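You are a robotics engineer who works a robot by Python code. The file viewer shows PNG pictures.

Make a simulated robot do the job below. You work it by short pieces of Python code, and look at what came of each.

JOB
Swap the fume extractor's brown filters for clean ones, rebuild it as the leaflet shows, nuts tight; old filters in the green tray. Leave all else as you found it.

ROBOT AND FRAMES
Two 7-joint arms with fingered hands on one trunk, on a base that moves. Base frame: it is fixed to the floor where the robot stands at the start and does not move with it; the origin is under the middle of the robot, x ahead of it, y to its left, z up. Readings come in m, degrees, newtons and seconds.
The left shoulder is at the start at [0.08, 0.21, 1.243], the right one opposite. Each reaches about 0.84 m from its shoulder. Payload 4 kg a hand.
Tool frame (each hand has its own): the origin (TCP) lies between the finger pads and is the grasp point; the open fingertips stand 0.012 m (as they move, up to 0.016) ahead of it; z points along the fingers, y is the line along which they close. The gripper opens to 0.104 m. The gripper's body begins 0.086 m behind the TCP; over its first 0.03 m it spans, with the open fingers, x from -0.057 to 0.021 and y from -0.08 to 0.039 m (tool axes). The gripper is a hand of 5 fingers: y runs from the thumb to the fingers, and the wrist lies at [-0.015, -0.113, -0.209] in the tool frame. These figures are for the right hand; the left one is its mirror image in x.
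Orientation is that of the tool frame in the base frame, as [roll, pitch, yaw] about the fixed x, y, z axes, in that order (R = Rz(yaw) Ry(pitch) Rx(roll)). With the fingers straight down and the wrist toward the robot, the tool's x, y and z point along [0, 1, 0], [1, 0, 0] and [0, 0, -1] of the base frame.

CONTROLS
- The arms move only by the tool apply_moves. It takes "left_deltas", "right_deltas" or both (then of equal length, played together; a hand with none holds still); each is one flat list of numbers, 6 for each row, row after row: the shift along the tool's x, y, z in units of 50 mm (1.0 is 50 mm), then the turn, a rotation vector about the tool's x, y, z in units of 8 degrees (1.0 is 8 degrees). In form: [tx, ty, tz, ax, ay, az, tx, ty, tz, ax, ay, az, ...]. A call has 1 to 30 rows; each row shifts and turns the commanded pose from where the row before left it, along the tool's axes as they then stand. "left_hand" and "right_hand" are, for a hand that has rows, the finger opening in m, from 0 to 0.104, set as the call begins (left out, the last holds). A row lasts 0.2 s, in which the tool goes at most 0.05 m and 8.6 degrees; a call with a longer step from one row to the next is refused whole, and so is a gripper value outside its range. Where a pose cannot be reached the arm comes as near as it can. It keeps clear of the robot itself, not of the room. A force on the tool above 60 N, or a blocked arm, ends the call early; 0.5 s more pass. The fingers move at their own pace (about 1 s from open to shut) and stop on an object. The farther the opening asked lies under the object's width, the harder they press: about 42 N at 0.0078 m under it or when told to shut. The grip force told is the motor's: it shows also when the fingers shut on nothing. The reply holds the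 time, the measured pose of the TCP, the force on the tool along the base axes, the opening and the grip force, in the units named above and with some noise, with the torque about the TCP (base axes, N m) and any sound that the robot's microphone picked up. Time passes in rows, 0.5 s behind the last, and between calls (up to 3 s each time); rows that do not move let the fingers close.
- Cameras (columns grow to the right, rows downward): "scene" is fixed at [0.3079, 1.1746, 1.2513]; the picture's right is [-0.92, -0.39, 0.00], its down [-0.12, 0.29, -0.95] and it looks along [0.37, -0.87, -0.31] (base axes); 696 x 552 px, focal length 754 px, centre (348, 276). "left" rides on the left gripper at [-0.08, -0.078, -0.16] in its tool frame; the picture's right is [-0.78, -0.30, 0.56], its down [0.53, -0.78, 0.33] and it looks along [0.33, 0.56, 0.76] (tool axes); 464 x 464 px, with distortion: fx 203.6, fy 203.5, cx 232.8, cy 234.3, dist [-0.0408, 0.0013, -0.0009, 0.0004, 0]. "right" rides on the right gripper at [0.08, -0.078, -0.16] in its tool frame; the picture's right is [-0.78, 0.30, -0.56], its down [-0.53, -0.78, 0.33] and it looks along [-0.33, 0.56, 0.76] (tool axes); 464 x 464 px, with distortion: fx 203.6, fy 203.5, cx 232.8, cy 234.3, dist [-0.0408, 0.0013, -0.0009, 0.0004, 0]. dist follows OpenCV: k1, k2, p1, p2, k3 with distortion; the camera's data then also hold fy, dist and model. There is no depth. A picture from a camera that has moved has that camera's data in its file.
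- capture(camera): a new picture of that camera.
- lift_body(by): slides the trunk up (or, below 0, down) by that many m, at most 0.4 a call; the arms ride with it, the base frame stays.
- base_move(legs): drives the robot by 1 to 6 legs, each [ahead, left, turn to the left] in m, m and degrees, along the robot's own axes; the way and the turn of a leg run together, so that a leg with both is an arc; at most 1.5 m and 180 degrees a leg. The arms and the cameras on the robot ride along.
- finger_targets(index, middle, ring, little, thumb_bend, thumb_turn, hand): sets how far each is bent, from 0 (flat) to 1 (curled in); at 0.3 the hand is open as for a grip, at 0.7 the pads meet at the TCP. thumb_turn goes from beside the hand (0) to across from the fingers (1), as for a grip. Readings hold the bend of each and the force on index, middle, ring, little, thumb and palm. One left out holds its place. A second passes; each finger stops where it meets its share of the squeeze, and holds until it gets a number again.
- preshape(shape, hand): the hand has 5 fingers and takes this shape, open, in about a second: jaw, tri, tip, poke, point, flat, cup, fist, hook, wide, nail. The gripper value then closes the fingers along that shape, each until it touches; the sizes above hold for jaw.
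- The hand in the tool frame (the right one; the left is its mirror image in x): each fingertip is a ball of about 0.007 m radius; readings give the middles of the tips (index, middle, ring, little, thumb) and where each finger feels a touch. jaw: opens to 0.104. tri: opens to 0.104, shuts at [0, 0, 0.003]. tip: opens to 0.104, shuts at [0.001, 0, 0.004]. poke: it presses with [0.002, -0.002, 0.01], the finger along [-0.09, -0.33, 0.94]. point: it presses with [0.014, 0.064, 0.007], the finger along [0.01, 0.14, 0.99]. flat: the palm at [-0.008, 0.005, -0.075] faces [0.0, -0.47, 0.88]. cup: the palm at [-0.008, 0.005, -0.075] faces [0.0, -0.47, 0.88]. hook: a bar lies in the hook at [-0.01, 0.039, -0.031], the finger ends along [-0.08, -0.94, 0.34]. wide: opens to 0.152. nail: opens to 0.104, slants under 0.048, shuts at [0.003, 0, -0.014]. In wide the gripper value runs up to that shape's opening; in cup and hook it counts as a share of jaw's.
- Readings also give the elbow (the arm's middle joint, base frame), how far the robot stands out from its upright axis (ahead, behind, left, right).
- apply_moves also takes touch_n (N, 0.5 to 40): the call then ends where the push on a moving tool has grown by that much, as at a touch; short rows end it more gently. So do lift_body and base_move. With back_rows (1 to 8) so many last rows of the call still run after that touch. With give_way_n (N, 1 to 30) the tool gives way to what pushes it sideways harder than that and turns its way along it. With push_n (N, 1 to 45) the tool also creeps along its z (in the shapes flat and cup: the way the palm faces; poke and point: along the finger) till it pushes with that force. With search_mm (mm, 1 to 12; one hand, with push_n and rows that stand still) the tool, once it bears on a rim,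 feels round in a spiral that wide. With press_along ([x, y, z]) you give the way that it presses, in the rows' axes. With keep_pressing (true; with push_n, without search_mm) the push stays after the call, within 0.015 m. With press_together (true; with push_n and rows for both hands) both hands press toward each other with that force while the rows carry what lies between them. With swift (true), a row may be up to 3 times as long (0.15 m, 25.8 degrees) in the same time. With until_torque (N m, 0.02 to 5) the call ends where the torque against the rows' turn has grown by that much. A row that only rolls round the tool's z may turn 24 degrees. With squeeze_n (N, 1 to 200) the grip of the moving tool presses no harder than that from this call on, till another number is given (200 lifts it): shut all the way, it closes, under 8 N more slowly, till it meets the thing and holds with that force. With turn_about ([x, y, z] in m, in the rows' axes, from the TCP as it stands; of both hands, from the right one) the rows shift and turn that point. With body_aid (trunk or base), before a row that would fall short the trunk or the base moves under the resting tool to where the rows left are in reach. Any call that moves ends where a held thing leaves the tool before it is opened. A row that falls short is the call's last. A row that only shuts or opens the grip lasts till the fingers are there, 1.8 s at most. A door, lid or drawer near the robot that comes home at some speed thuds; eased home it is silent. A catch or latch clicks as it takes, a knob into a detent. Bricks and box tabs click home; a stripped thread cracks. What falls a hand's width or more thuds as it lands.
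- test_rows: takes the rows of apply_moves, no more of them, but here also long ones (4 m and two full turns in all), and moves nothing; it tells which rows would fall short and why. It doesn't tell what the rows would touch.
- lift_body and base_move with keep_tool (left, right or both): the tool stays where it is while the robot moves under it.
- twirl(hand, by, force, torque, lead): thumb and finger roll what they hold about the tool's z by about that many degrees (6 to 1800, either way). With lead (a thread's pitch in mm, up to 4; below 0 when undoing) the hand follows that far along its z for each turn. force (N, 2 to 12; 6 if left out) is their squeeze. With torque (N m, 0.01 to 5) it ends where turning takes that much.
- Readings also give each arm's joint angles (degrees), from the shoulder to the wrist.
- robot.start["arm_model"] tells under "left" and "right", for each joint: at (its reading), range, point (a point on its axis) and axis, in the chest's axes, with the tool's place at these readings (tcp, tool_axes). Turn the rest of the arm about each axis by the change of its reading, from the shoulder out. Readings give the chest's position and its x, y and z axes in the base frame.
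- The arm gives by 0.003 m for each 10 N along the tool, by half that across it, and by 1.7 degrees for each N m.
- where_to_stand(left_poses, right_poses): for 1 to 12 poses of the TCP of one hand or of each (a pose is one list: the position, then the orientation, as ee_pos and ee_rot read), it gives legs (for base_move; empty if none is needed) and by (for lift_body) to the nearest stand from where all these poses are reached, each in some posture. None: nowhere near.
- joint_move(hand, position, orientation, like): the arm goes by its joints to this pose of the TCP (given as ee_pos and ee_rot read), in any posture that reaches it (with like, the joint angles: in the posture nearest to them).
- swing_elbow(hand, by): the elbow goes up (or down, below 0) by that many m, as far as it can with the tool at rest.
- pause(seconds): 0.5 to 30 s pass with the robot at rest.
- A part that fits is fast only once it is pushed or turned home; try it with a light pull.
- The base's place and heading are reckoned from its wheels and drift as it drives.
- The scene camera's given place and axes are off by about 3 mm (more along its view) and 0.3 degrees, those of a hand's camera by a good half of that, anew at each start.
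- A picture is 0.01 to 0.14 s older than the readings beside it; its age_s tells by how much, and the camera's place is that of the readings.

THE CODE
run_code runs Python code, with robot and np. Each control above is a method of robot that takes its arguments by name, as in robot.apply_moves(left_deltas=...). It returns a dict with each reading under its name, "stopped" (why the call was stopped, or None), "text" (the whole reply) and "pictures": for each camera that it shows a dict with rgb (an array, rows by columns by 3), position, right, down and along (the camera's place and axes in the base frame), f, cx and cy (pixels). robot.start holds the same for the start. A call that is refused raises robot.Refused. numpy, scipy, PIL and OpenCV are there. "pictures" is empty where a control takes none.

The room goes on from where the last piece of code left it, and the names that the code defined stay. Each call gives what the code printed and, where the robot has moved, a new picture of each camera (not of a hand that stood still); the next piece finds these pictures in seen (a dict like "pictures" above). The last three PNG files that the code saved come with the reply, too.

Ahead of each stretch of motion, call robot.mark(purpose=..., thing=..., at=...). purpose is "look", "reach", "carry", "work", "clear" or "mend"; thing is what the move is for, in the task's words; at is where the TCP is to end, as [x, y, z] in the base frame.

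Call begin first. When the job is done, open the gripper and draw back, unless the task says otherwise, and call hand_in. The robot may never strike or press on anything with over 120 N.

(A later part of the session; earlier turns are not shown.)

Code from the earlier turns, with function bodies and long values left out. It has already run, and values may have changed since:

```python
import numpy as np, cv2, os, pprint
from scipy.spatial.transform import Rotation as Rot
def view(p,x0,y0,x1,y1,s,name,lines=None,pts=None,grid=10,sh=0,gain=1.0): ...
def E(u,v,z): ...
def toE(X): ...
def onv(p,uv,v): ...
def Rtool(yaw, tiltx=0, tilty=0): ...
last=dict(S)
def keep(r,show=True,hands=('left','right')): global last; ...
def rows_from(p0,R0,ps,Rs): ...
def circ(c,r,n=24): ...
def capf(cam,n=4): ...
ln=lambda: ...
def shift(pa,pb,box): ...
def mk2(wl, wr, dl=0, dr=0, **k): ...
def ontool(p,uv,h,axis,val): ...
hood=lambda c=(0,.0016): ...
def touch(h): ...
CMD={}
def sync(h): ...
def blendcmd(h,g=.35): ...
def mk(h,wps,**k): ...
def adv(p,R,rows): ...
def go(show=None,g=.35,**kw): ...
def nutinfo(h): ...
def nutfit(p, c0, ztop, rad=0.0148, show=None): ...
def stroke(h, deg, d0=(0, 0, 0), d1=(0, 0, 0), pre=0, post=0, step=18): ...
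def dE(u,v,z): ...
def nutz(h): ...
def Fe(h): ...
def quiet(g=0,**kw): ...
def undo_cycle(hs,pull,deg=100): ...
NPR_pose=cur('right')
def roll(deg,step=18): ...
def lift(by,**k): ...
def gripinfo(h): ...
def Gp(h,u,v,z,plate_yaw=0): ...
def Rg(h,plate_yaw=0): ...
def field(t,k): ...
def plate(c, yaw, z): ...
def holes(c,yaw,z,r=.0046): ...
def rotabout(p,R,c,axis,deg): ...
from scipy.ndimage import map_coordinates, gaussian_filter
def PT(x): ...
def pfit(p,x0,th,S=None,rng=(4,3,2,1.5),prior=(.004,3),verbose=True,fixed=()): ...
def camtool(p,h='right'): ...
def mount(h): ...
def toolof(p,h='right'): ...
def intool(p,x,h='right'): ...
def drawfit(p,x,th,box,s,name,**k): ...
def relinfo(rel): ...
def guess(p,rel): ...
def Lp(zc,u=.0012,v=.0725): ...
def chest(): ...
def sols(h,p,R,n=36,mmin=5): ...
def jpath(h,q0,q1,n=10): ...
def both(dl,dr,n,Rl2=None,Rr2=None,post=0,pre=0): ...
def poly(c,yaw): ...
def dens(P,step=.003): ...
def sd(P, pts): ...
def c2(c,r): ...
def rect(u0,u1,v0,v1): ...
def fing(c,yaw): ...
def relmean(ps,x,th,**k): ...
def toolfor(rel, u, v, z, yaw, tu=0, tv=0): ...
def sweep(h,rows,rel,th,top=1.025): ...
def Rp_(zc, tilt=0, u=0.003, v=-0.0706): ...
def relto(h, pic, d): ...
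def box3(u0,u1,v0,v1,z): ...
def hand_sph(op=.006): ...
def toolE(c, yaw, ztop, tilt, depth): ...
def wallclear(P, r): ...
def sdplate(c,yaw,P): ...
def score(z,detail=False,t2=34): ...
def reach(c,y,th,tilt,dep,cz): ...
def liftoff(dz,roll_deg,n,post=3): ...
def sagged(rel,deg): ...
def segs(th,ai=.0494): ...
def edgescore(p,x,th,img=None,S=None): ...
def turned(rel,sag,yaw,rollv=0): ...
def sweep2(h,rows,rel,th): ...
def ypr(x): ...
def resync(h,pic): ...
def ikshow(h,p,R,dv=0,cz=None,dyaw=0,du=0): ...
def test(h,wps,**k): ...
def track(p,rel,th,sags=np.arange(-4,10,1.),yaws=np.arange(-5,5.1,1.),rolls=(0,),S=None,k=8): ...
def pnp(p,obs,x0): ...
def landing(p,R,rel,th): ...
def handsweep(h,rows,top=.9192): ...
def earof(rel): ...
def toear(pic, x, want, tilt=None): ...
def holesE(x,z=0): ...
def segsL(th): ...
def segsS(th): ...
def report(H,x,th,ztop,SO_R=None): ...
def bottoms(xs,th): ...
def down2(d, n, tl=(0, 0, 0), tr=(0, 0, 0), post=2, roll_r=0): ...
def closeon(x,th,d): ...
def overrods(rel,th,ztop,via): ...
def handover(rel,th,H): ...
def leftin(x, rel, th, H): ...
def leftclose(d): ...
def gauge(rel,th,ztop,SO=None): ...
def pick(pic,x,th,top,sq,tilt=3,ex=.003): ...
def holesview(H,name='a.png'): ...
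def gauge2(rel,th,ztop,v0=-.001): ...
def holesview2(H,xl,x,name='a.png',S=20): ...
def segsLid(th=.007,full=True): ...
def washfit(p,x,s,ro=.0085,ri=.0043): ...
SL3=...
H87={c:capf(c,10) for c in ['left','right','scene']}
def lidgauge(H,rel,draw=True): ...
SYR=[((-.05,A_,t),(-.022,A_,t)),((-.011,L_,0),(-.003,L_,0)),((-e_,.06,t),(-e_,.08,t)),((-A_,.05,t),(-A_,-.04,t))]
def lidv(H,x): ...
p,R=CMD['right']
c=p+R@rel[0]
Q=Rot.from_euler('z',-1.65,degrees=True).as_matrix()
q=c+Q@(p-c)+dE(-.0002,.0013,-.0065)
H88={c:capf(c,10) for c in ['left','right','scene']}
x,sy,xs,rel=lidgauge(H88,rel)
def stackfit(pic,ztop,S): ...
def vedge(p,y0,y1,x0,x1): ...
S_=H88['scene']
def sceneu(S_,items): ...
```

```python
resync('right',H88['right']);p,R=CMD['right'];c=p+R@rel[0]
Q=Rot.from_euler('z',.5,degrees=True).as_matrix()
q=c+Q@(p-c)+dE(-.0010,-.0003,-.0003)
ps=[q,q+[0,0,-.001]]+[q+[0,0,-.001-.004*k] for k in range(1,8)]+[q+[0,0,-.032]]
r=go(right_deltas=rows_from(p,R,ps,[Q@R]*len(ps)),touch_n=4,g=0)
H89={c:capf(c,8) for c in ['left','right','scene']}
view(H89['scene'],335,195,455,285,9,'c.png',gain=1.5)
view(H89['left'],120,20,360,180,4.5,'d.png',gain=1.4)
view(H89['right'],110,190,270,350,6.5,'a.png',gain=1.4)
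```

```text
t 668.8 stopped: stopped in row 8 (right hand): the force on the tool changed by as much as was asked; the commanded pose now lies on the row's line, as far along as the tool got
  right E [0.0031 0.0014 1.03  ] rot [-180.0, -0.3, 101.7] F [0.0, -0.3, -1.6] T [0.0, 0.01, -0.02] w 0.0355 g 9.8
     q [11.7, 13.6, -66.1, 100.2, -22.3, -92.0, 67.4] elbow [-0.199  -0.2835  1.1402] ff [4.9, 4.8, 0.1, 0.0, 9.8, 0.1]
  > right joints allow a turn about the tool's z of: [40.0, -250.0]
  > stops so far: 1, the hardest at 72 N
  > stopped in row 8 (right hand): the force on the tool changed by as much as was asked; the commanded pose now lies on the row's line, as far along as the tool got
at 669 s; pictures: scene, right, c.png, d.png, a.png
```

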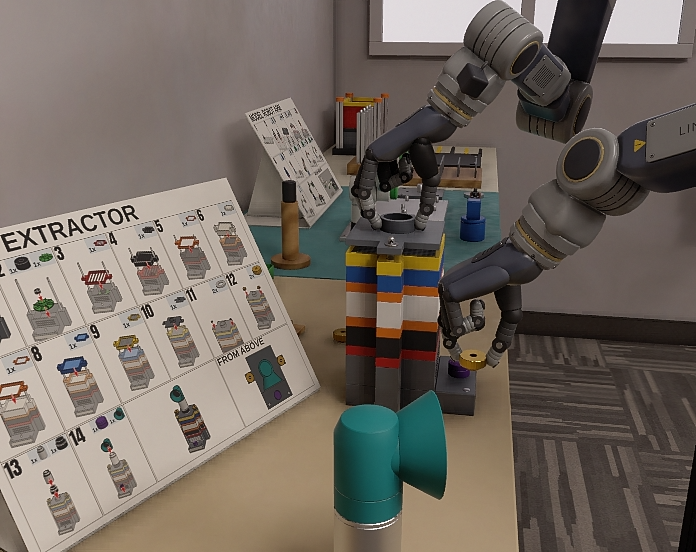

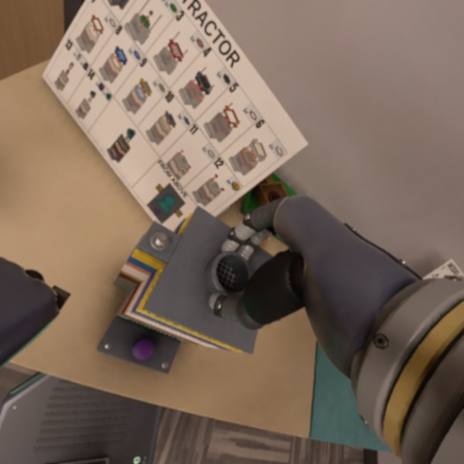

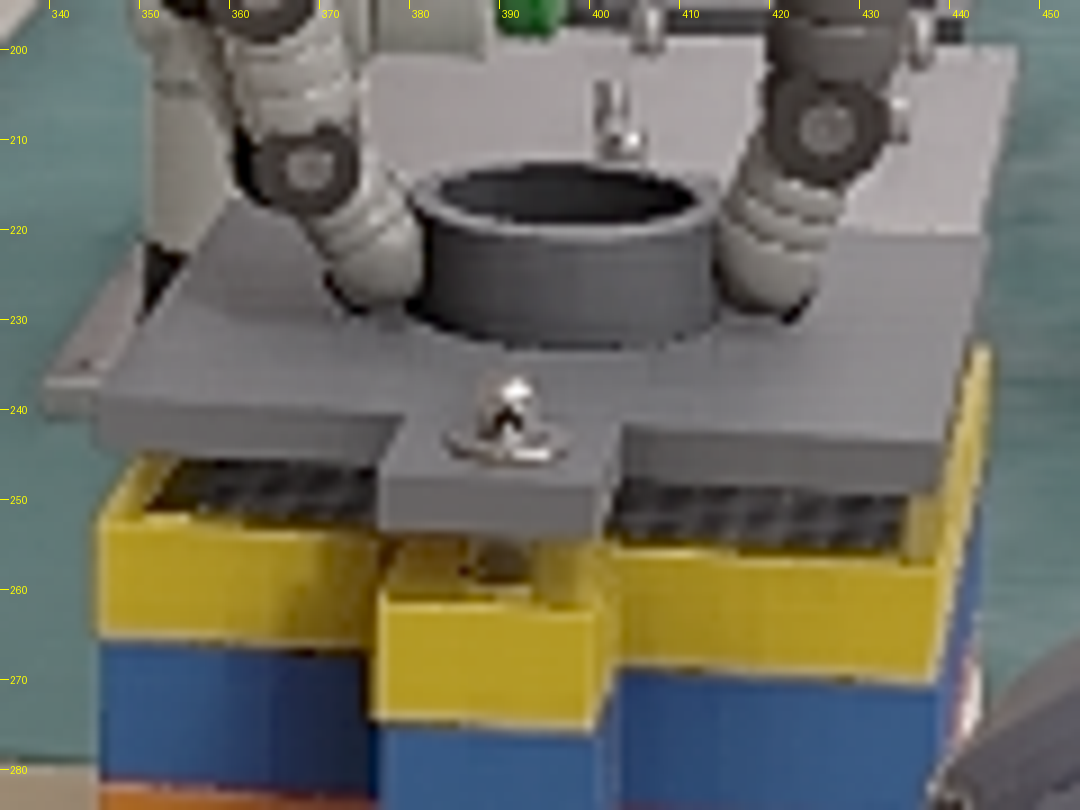

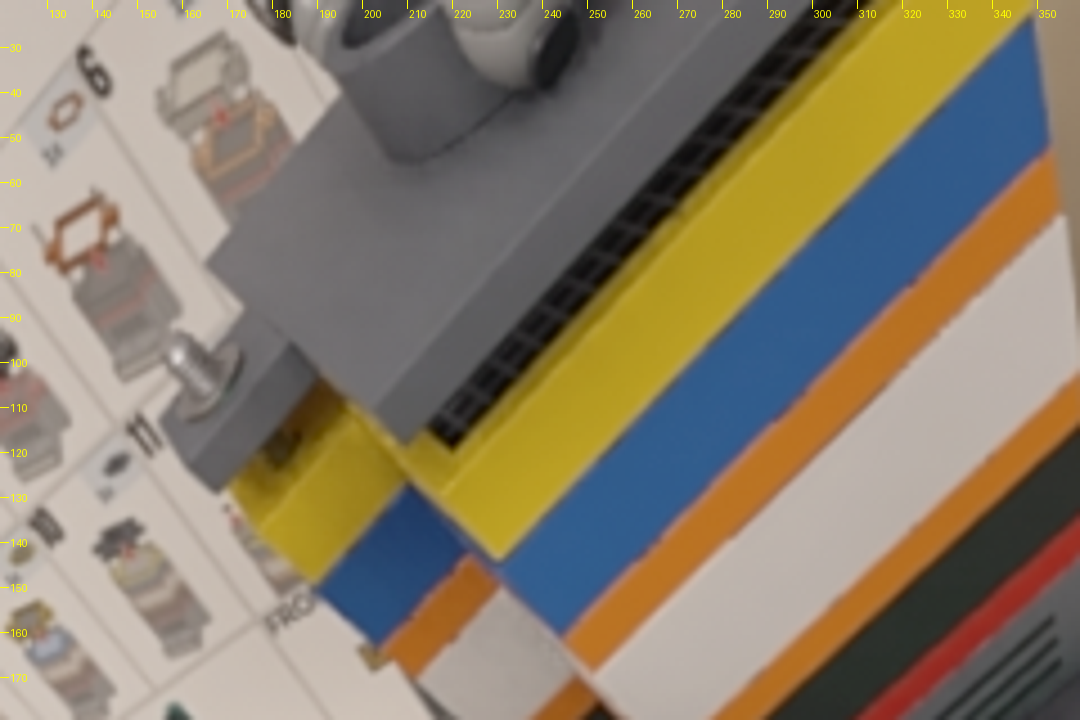

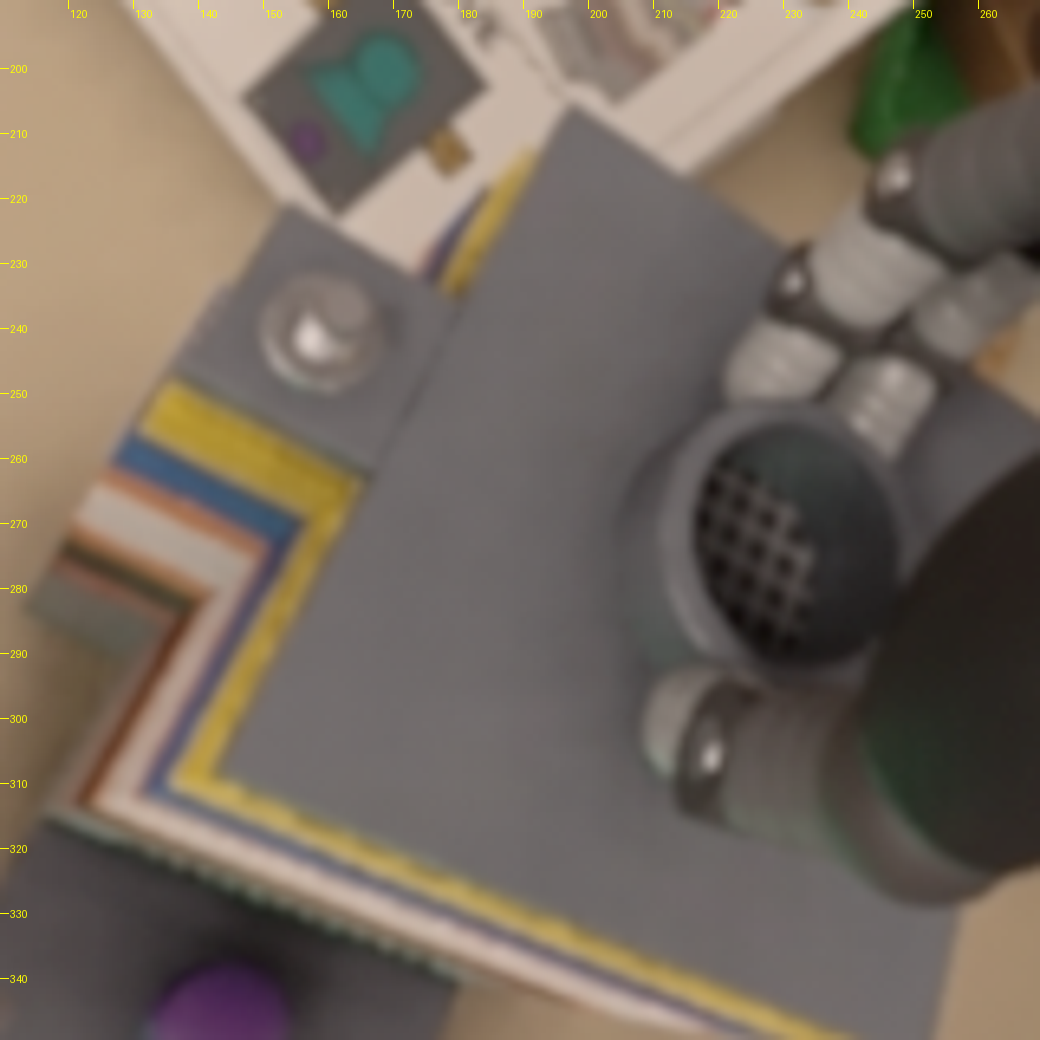

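```python
keep(robot.pause(seconds=0.8),show=False);print(Fe('right').round(2),last['right_ft_torque'],touch('right'))
H89={c:capf(c,12) for c in ['left','right','scene']}
pic=H89['right']
x=pfit(pic,guess(pic,rel),.007,S=SL3,rng=(1.2,1,.8),prior=(.001,.4));r2=intool(pic,x);print(relinfo(r2),'washer',washfit(pic,x,1).round(2))
sy,yl,ll=lidv(H89,x)
sy2=pfit(pic,sy,.017,S=SYR,fixed=(2,3,4),rng=(1,.8));print('yaw lid-yellow',x[5]-sy2[5])
S_=H89['scene']
sceneu(S_,[('ear L',(249,252,374,379),.083,.014),('corner L',(240,243,342,347),.055,.055),('corner R',(244,248,437,441),.055,-.055),('far R',(221,224,441,446),-.055,-.055),
 ('yel ear L',(262,268,374,379),.083,.014),('yel L',(254,262,343,348),.055,.055),('yel far R',(236,243,442,447),-.055,-.055)])
```

```text
[-0.58  0.3  -0.22] [0.02, -0.01, -0.03] right_touch: [[0.0075, 0.0183, 0.0041], [-0.0082, 0.0191, 0.0046], -, -, [-0.0015, -0.0229, 0.0021]]
  fit mm [   2.9    0.2 1018.4] deg [-0.67 -0.04 -0.28] n 79 / 86 med 0.09 px
ear in tool mm [-70.6  -2.2  11. ]  rot(u,v,z) [-0.86 -0.05  0.96] washer [-1.96  0.87]
right cam: yellow [ 0.4 -0.8] lid-yellow [2.5 1. ]
left cam: yellow [  8.7  -0.9 994.6] lid-yellow [ 2.5 -0.3 18.4]
  fit mm [  0.5  -0.8 999. ] deg [ 0.   -0.   -0.01] n 40 / 47 med 0.07 px
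yaw lid-yellow -0.2746501885828527
ear L 376.4 57 centre u 0.35
corner L 344.4 9 centre u 0.96
corner R 439.75 53 centre u 0.26
far R 444.4 35 centre u 0.96
yel ear L 376.4 95 centre u 0.11
yel L 345.35 52 centre u -0.19
yel far R 444.1 63 centre u 0.41
at 670 s; pictures: scene, d.png
```

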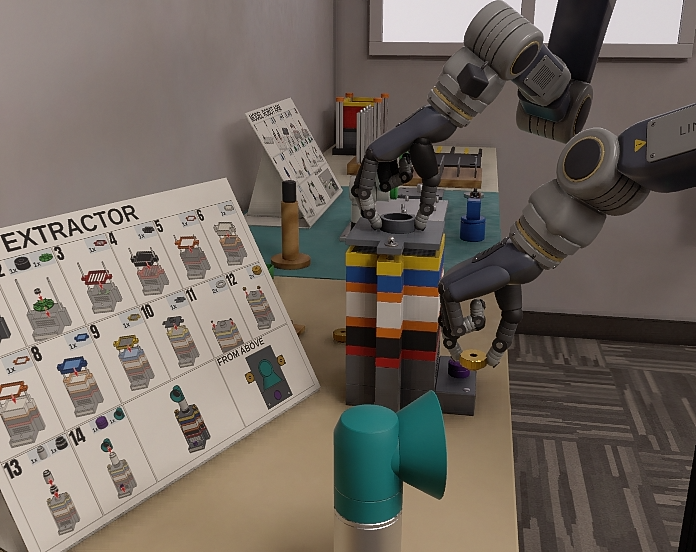

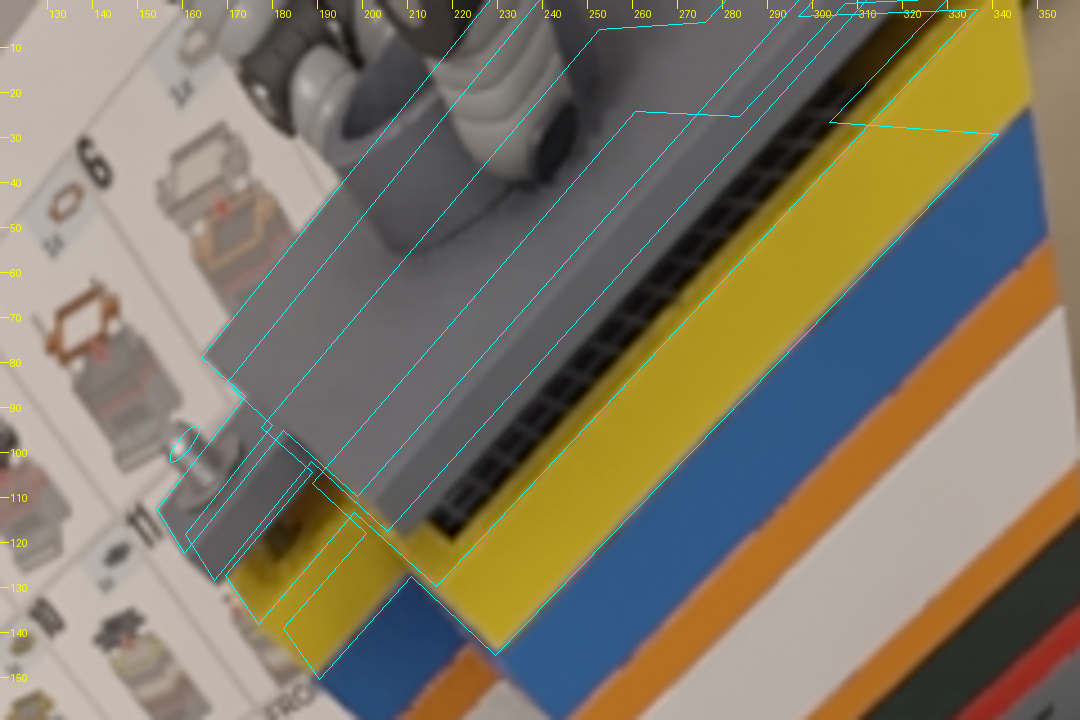

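```python
resync('right',H89['right']);p,R=CMD['right'];c=p+R@rel[0]
Q=Rot.from_euler('z',-.2,degrees=True).as_matrix()
q=c+Q@(p-c)+dE(-.00045,0,.0004)
ps=[q,q+[0,0,-.001]]+[q+[0,0,-.001-.0035*k] for k in range(1,5)]
r=go(right_deltas=rows_from(p,R,ps,[Q@R]*len(ps)),touch_n=4,g=0)
H90={c:capf(c,8) for c in ['left','right','scene']}
view(H90['scene'],335,195,455,285,9,'c.png',gain=1.5)
view(H90['left'],120,20,360,180,4.5,'d.png',gain=1.4)
```

```text
t 670.9 stopped: stopped in row 4 (right hand): the force on the tool changed by as much as was asked; the commanded pose now lies on the row's line, as far along as the tool got
  right E [0.0036 0.0027 1.0293] rot [-180.0, -0.3, 101.7] F [0.0, -0.4, -1.1] T [0.02, 0.0, 0.02] w 0.0355 g 9.8
     q [11.6, 13.3, -66.1, 100.2, -22.6, -91.9, 67.4] elbow [-0.199  -0.2831  1.1391] ff [4.9, 4.9, 0.0, 0.0, 9.5, 0.1]
  > right joints allow a turn about the tool's z of: [40.0, -250.0]
  > stops so far: 1, the hardest at 72 N
  > stopped in row 4 (right hand): the force on the tool changed by as much as was asked; the commanded pose now lies on the row's line, as far along as the tool got
at 671 s; pictures: scene, c.png, d.png
```

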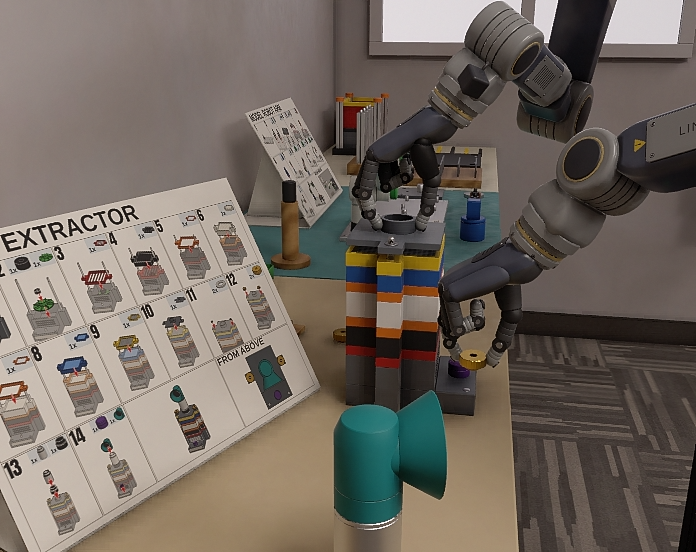

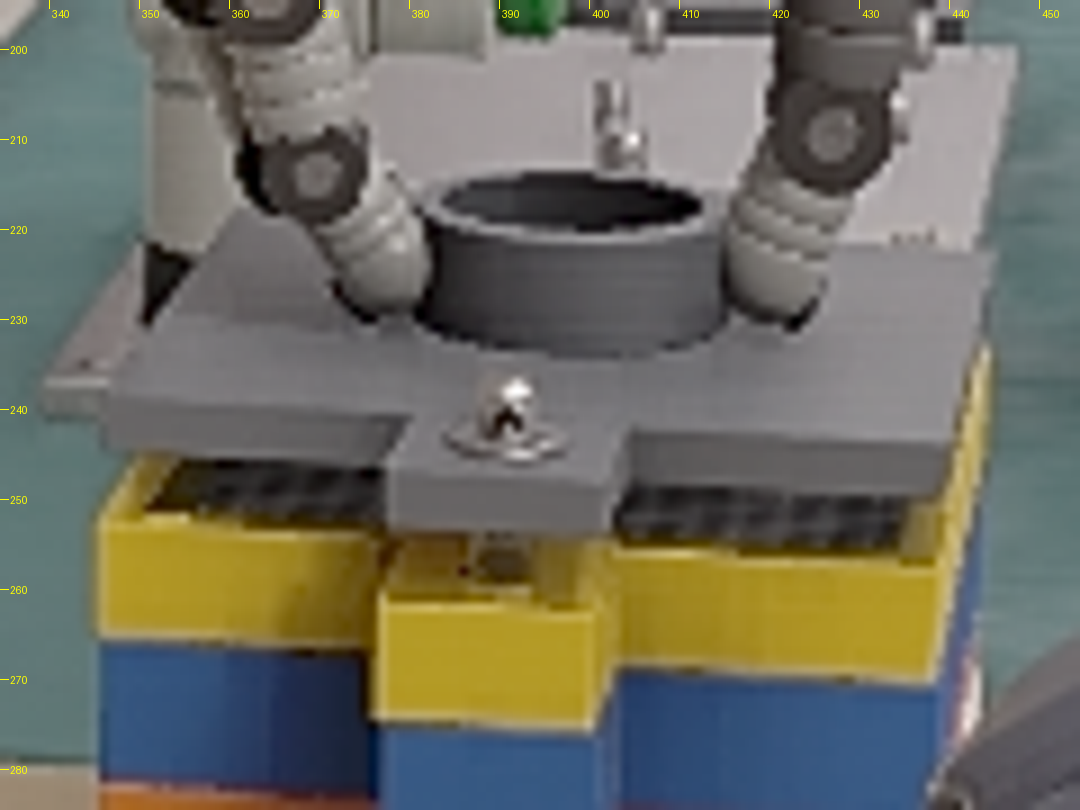

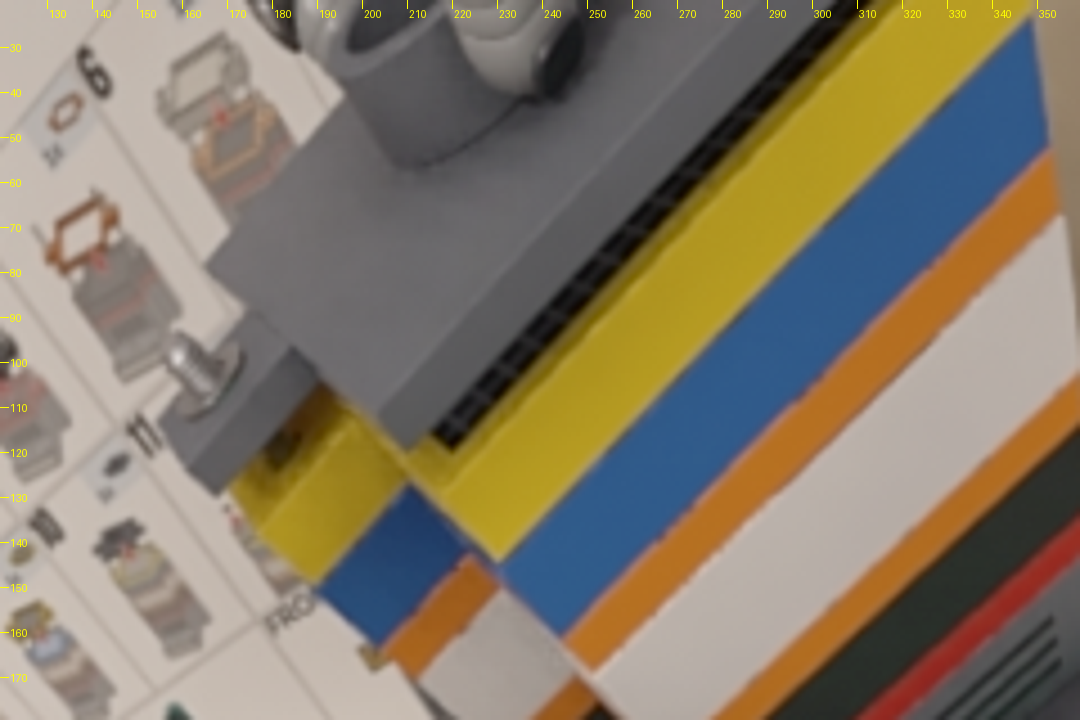

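```python
keep(robot.pause(seconds=0.8),show=False);print(Fe('right').round(2),last['right_ft_torque'],touch('right'))
H90={c:capf(c,12) for c in ['left','right','scene']}
pic=H90['right']
x=pfit(pic,guess(pic,r2),.007,S=SL3,rng=(1.2,1,.8),prior=(.001,.6));r3=intool(pic,x);print(relinfo(r3))
sy,yl,ll=lidv(H90,x)
S_=H90['scene']
sceneu(S_,[('ear L',(249,252,374,379),.083,.014),('corner L',(240,243,342,347),.055,.055),('corner R',(244,248,437,442),.055,-.055),('far R',(223,226,441,447),-.055,-.055),
 ('yel ear L',(262,268,374,379),.083,.014),('yel far R',(238,243,442,447),-.055,-.055)])
```

```text
[-0.1  -0.14 -1.02] [0.03, 0.0, -0.03] right_touch: [[0.007, 0.018, 0.0038], [-0.0079, 0.0192, 0.0043], -, -, [-0.0011, -0.0233, 0.003]]
  fit mm [   1.8    0.4 1015.3] deg [-0.09 -0.33 -0.19] n 81 / 86 med 0.07 px
ear in tool mm [-70.6  -1.7  12. ]  rot(u,v,z) [-0.36 -0.37  1.07]
right cam: yellow [-0.5 -0.3] lid-yellow [2.3 0.7]
left cam: yellow [  8.7  -0.8 994.5] lid-yellow [ 2.3 -0.7 14.2]
ear L 377.4 57 centre u -0.78
corner L 345.35 6 centre u -0.17
corner R 440.45 71 centre u -0.53
far R 444.75 36 centre u 0.41
yel ear L 376.4 95 centre u 0.11
yel far R 444.0 67 centre u 0.48
at 672 s; pictures: scene, d.png
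```

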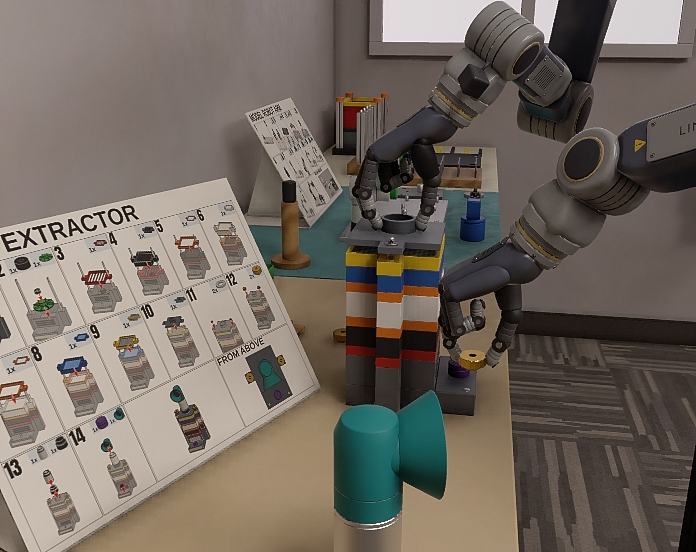

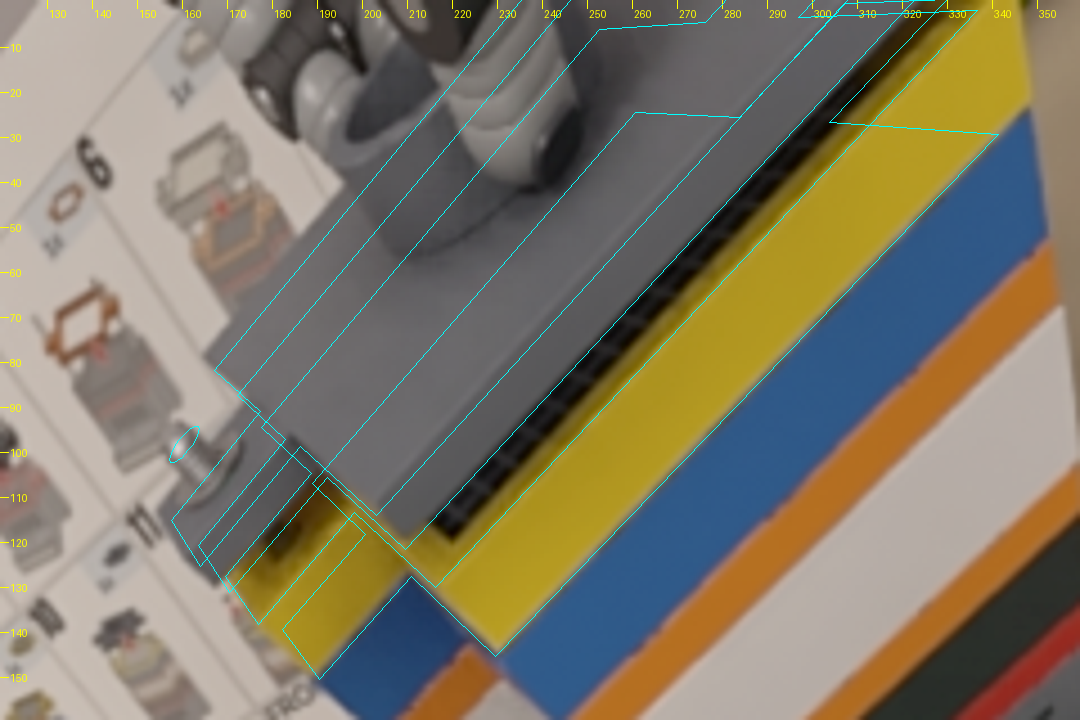

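```python
rel=r3;resync('right',H90['right']);p,R=CMD['right'];c=p+R@rel[0]
Q=Rot.from_euler('z',-.28,degrees=True).as_matrix()
q=c+Q@(p-c)+dE(.00036,0,.0003)
ps=[q,q+[0,0,-.0005]]+[q+[0,0,-.0005-.0035*k] for k in range(1,5)]
r=go(right_deltas=rows_from(p,R,ps,[Q@R]*len(ps)),touch_n=4,g=0)
H91={c:capf(c,8) for c in ['left','right','scene']}
view(H91['scene'],335,195,455,285,9,'c.png',gain=1.5)
view(H91['left'],120,20,360,180,4.5,'d.png',gain=1.4)
```

```text
t 673.6 stopped: stopped in row 6 (right hand): the force on the tool changed by as much as was asked; the commanded pose now lies on the row's line, as far along as the tool got
  right E [0.004  0.0033 1.0212] rot [179.9, -0.4, 101.1] F [0.4, 0.9, 0.2] T [-0.01, -0.03, -0.02] w 0.0345 g 9.7
     q [11.5, 12.7, -65.9, 98.8, -23.2, -90.7, 68.2] elbow [-0.2039 -0.2839  1.1403] ff [5.6, 6.0, 0.1, 0.0, 9.7, 0.0]
  > right joints allow a turn about the tool's z of: [40.0, -250.0]
  > stops so far: 1, the hardest at 72 N
  > stopped in row 6 (right hand): the force on the tool changed by as much as was asked; the commanded pose now lies on the row's line, as far along as the tool got
at 674 s; pictures: scene, right, c.png, d.png
```

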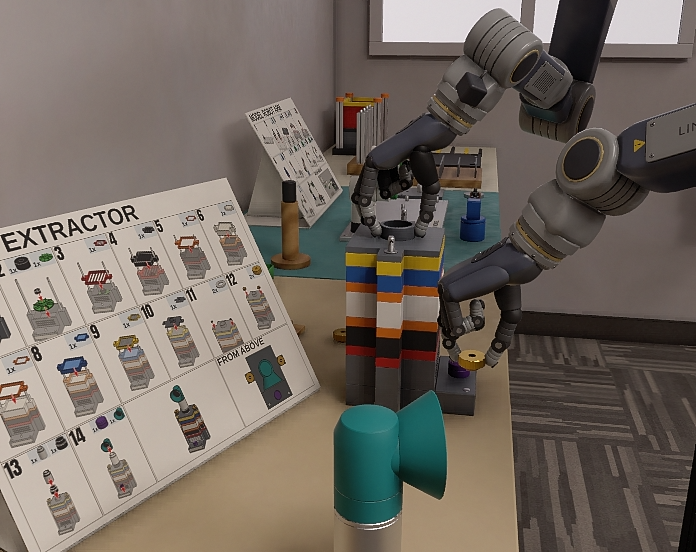

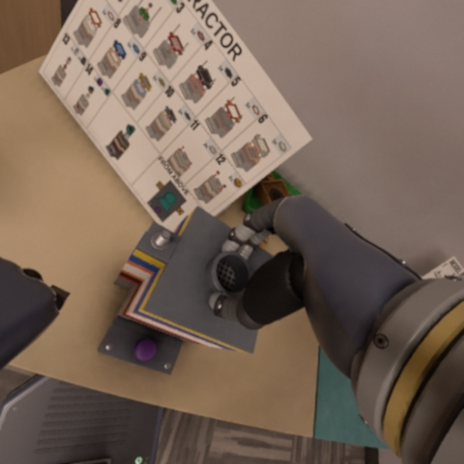

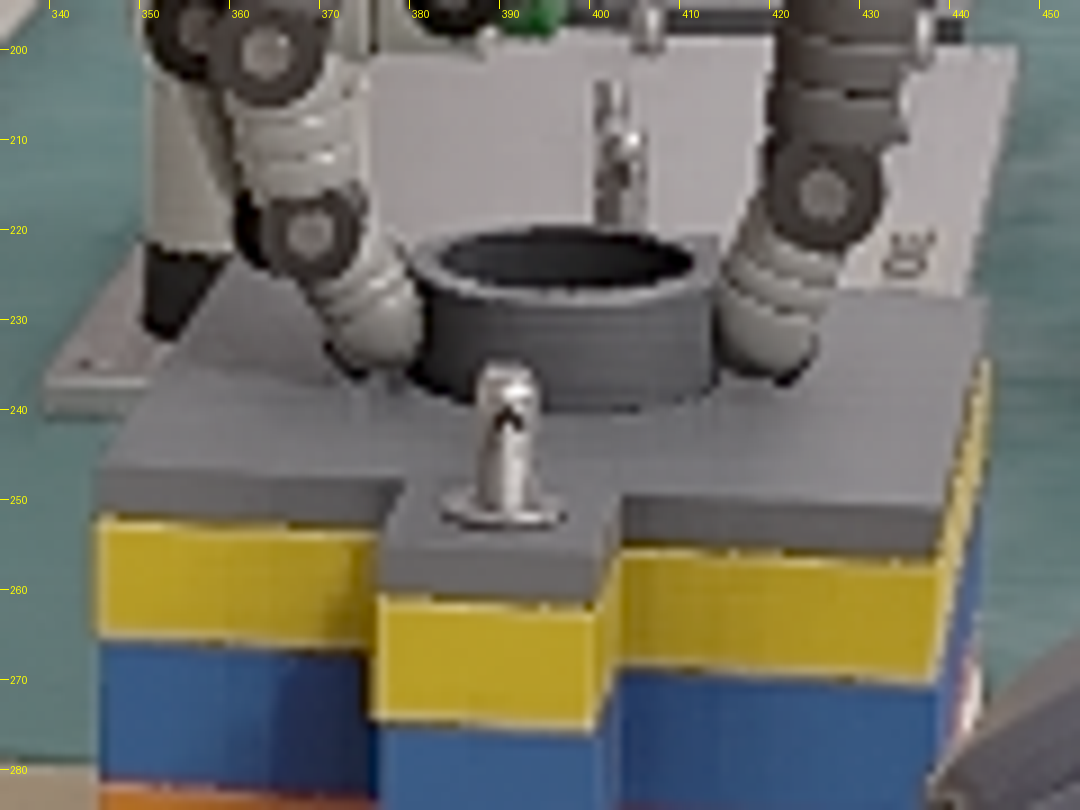

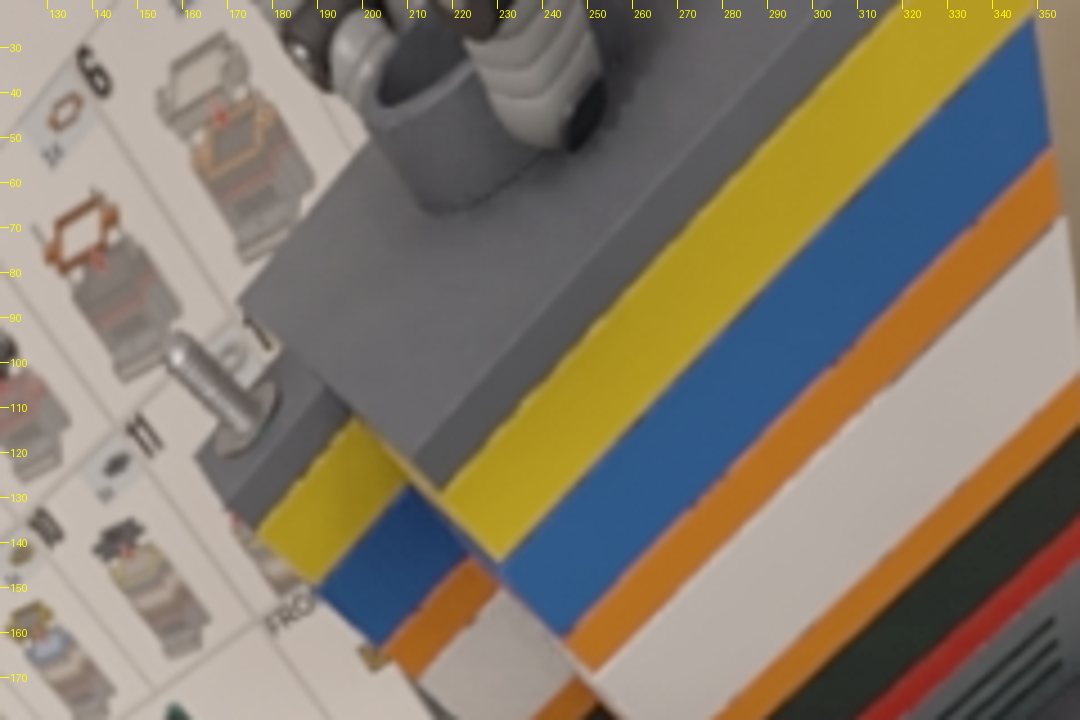

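```python
Pl,Rl_=toolof(H91['left'],'left');cN=Pl+Rl_@np.array([.0005,-.0012,-.0004])
view(H91['scene'],445,335,500,380,18,'c.png',gain=1.3,lines=[circ(cN,.0145),circ(cN-[0,0,.008],.0145),circ(cN-[0,0,.014],.008)])
view(H91['left'],205,235,275,315,12,'d.png',gain=1.8,lines=[circ(cN,.0145),circ(cN,.004),circ(cN-[0,0,.008],.0145)])
resync('right',H91['right']);resync('left',H91['left'])
p,R=CMD['right'];NRH=(NPR_pose[0]+NPR_pose[1]@np.array([.002,0,0])+[0,0,.034],Rtool(70))
wr=[(p+[0,0,.032],R),(E(.02,-.10,1.062),Rtool(25)),(E(.07,-.15,.99),Rtool(55)),NRH]
rr=test('right',wr,vmax=.04,amax=7,blend=.025);handsweep('right',rr,1.0062)
wl=[(E(-.075,.125,1.02),Rtool(-8)),(E(-.02,.085,1.056),Rtool(-5)),(E(.0015,.0711,1.045),Rtool(-5))]
rl=test('left',wl,vmax=.035,amax=7,blend=.02);handsweep('left',rl,1.0062)
kw=mk2(wl,wr,dl=7,dr=2,vmax=.04,amax=7,blend=.025);print(robot.test_rows(**kw)['text'].split('\n')[0])
```

```text
15 every row is in reach
0 [0.004 0.003 1.032] rod 0.044 stack 0.015
1 [ 0.006 -0.007  1.051] rod 0.054 stack 0.034
2 [ 0.01  -0.031  1.056] rod 0.037 stack 0.038
3 [ 0.013 -0.056  1.058] rod 0.025 stack 0.041
4 [ 0.017 -0.081  1.06 ] rod 0.031 stack 0.044
5 [ 0.023 -0.102  1.057] rod 0.042 stack 0.047
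6 [ 0.034 -0.114  1.042] rod 0.046 stack 0.041
7 [ 0.045 -0.125  1.026] rod 0.056 stack 0.037
8 [ 0.056 -0.136  1.011] rod 0.066 stack 0.041
9 [ 0.066 -0.146  0.993] rod 0.072 stack 0.046
10 [ 0.075 -0.149  0.964] rod 0.075 stack 0.048
11 [ 0.082 -0.148  0.927] rod 0.078 stack 0.049
12 [ 0.089 -0.147  0.89 ] rod 0.081 stack 0.050
13 [ 0.095 -0.146  0.858] rod 0.084 stack 0.052
14 [ 0.098 -0.146  0.847] rod 0.086 stack 0.052
8 every row is in reach
0 [-0.095  0.129  0.924] rod 0.052 stack 0.037
1 [-0.089  0.128  0.953] rod 0.046 stack 0.031
2 [-0.082  0.126  0.985] rod 0.040 stack 0.025
3 [-0.073  0.123  1.016] rod 0.035 stack 0.026
4 [-0.052  0.109  1.035] rod 0.019 stack 0.024
5 [-0.028  0.091  1.049] rod 0.014 stack 0.032
6 [-0.006  0.076  1.049] rod 0.018 stack 0.032
7 [0.002 0.071 1.045] rod 0.022 stack 0.028
every row is in reach
at 674 s; pictures: scene, c.png, d.png
```

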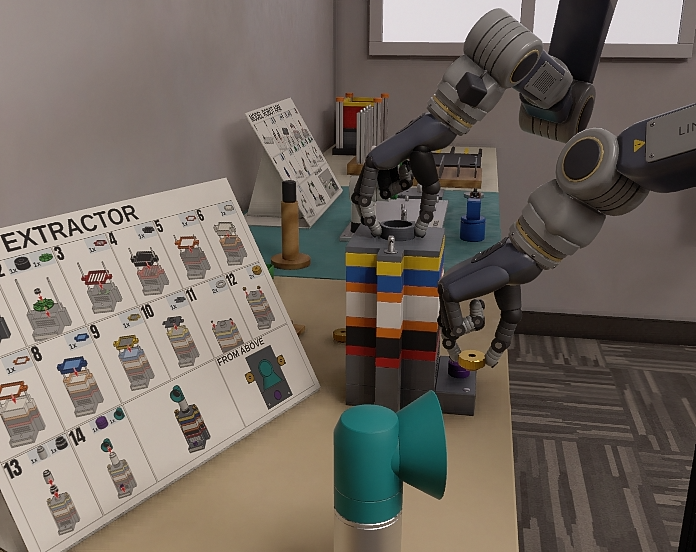

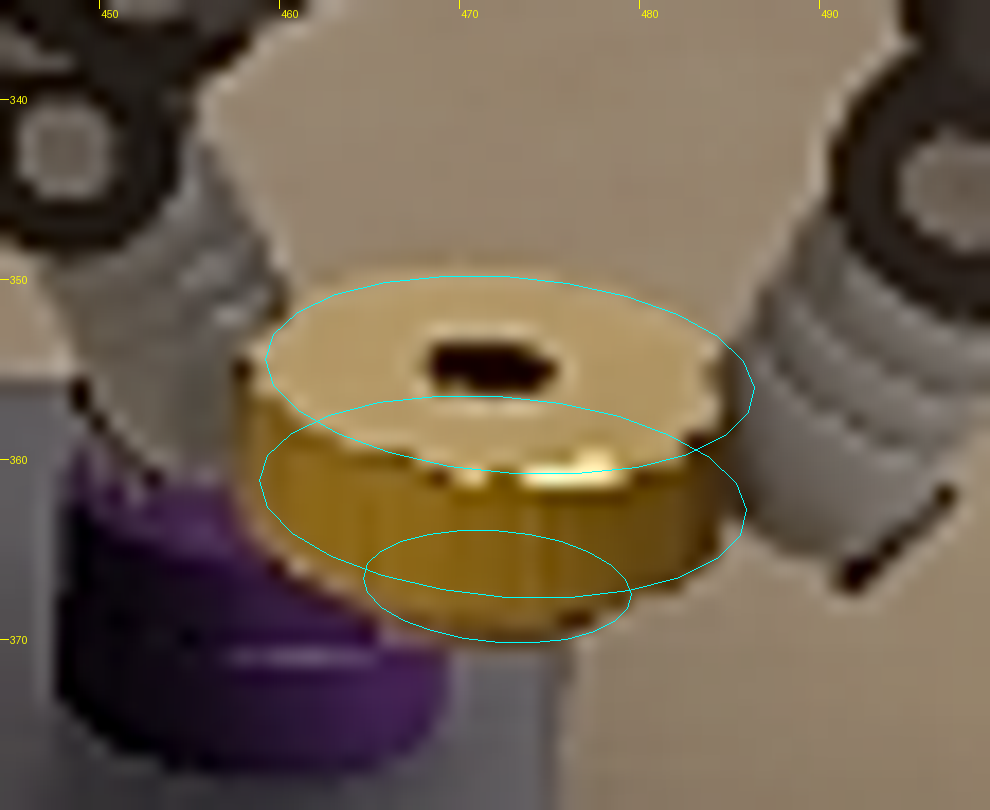

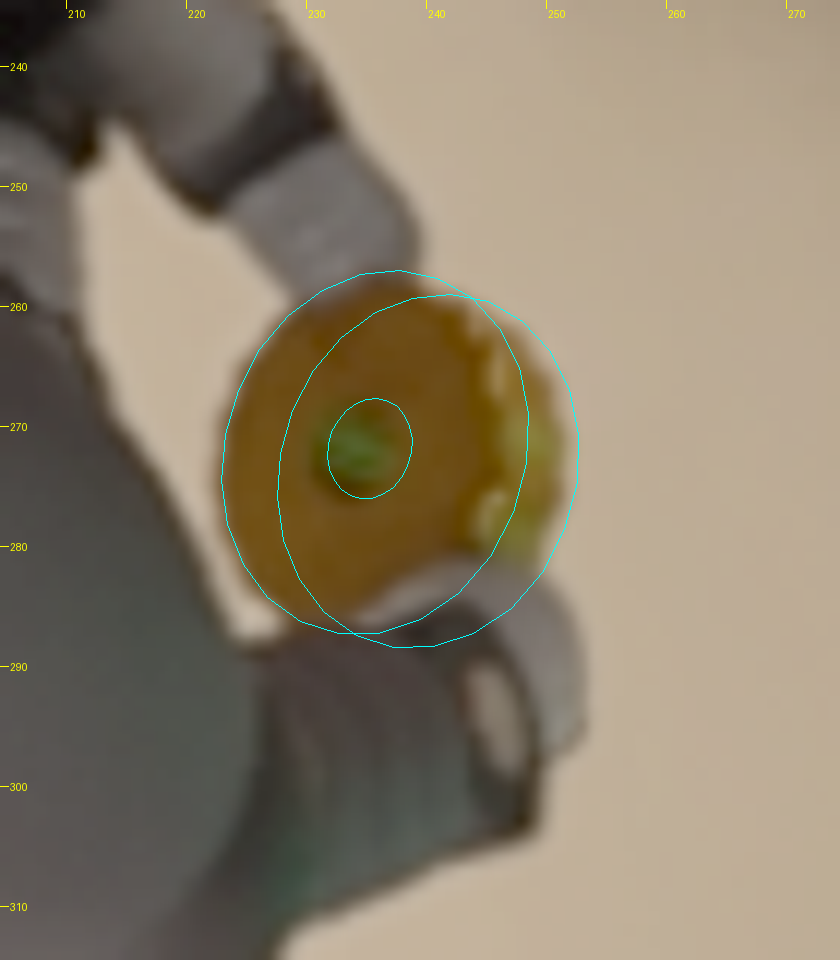

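```python
robot.mark(purpose='carry',thing='left nut (left hand); right hand reaches for the right nut',at=[float(a) for a in E(.0015,.0711,1.027)])
r=go(**kw,right_hand=.056)
if not r['stopped']:
    robot.mark(purpose='reach',thing='right nut',at=[float(a) for a in NPR_pose[0]])
    keep(robot.preshape(shape='tip',hand='right'),show=False)
H92={c:capf(c,10) for c in ['left','right','scene']}
Pl,Rl_=toolof(H92['left'],'left');cN=Pl+Rl_@np.array([.0005,-.0012,-.0004])
view(H92['scene'],365,205,425,265,16,'c.png',gain=1.3)
view(H92['left'],200,170,400,330,5.5,'d.png',gain=1.6,lines=[circ(cN,.0145),circ(cN,.004)]+[circ(E(.0003,s*.069+.0004,1.0078),.0085) for s in (1,-1)])
pr=H92['right'];cr,n,e=nutfit(pr,NPR_pose[0],.814,rad=.0145);Pr,Rr_=toolof(pr);print('right nut',toE(cr),n,e,(Rr_.T@(cr-Pr)*1e3).round(1))
view(pr,170,230,260,330,10,'a.png',gain=1.6,lines=[circ(cr,.0145),circ(cr,.004)])
```

```text
t 678.8 stopped: None
  left E [0.0025 0.0725 1.0449] rot [179.9, -0.1, 97.9] F [0.0, 0.9, -1.7] T [0.0, -0.02, -0.01] w 0.0238 g 10.1
     q [53.6, 33.7, -102.3, 110.0, 9.9, -70.8, 40.3] elbow [-0.3155  0.303   1.19  ] ff [7.9, 0.1, 0.0, 0.0, 7.7, 0.0]
  right E [ 0.0985 -0.1431  0.8474] rot [179.9, -0.2, 173.0] F [-0.2, 0.3, -0.7] T [-0.01, 0.02, -0.01] w 0.0568 g 0.1
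     q [35.5, 13.3, -32.0, 59.2, 46.5, -58.2, -80.0] elbow [-0.215  -0.2969  1.1366] ff [0.1, 0.0, 0.0, 0.0, 0.0, 0.0]
  > left joints allow a turn about the tool's z of: [220.0, -70.0]
  > right joints allow a turn about the tool's z of: [50.0, -70.0]
  > stops so far: 1, the hardest at 72 N
    left measured-commanded mm [ 1.0407  1.3836 -0.1   ] deg [ 0.11 -0.09 -0.01]
    right measured-commanded mm [0.9796 3.0029 0.6035] deg [0.12 0.19 0.09]
right nut [ 0.098  -0.1485  0.814 ] 23 0.00014809354013287597 [-0.8 -4.7 33.1]
at 680 s; pictures: scene, right, left, c.png, d.png, a.png
```

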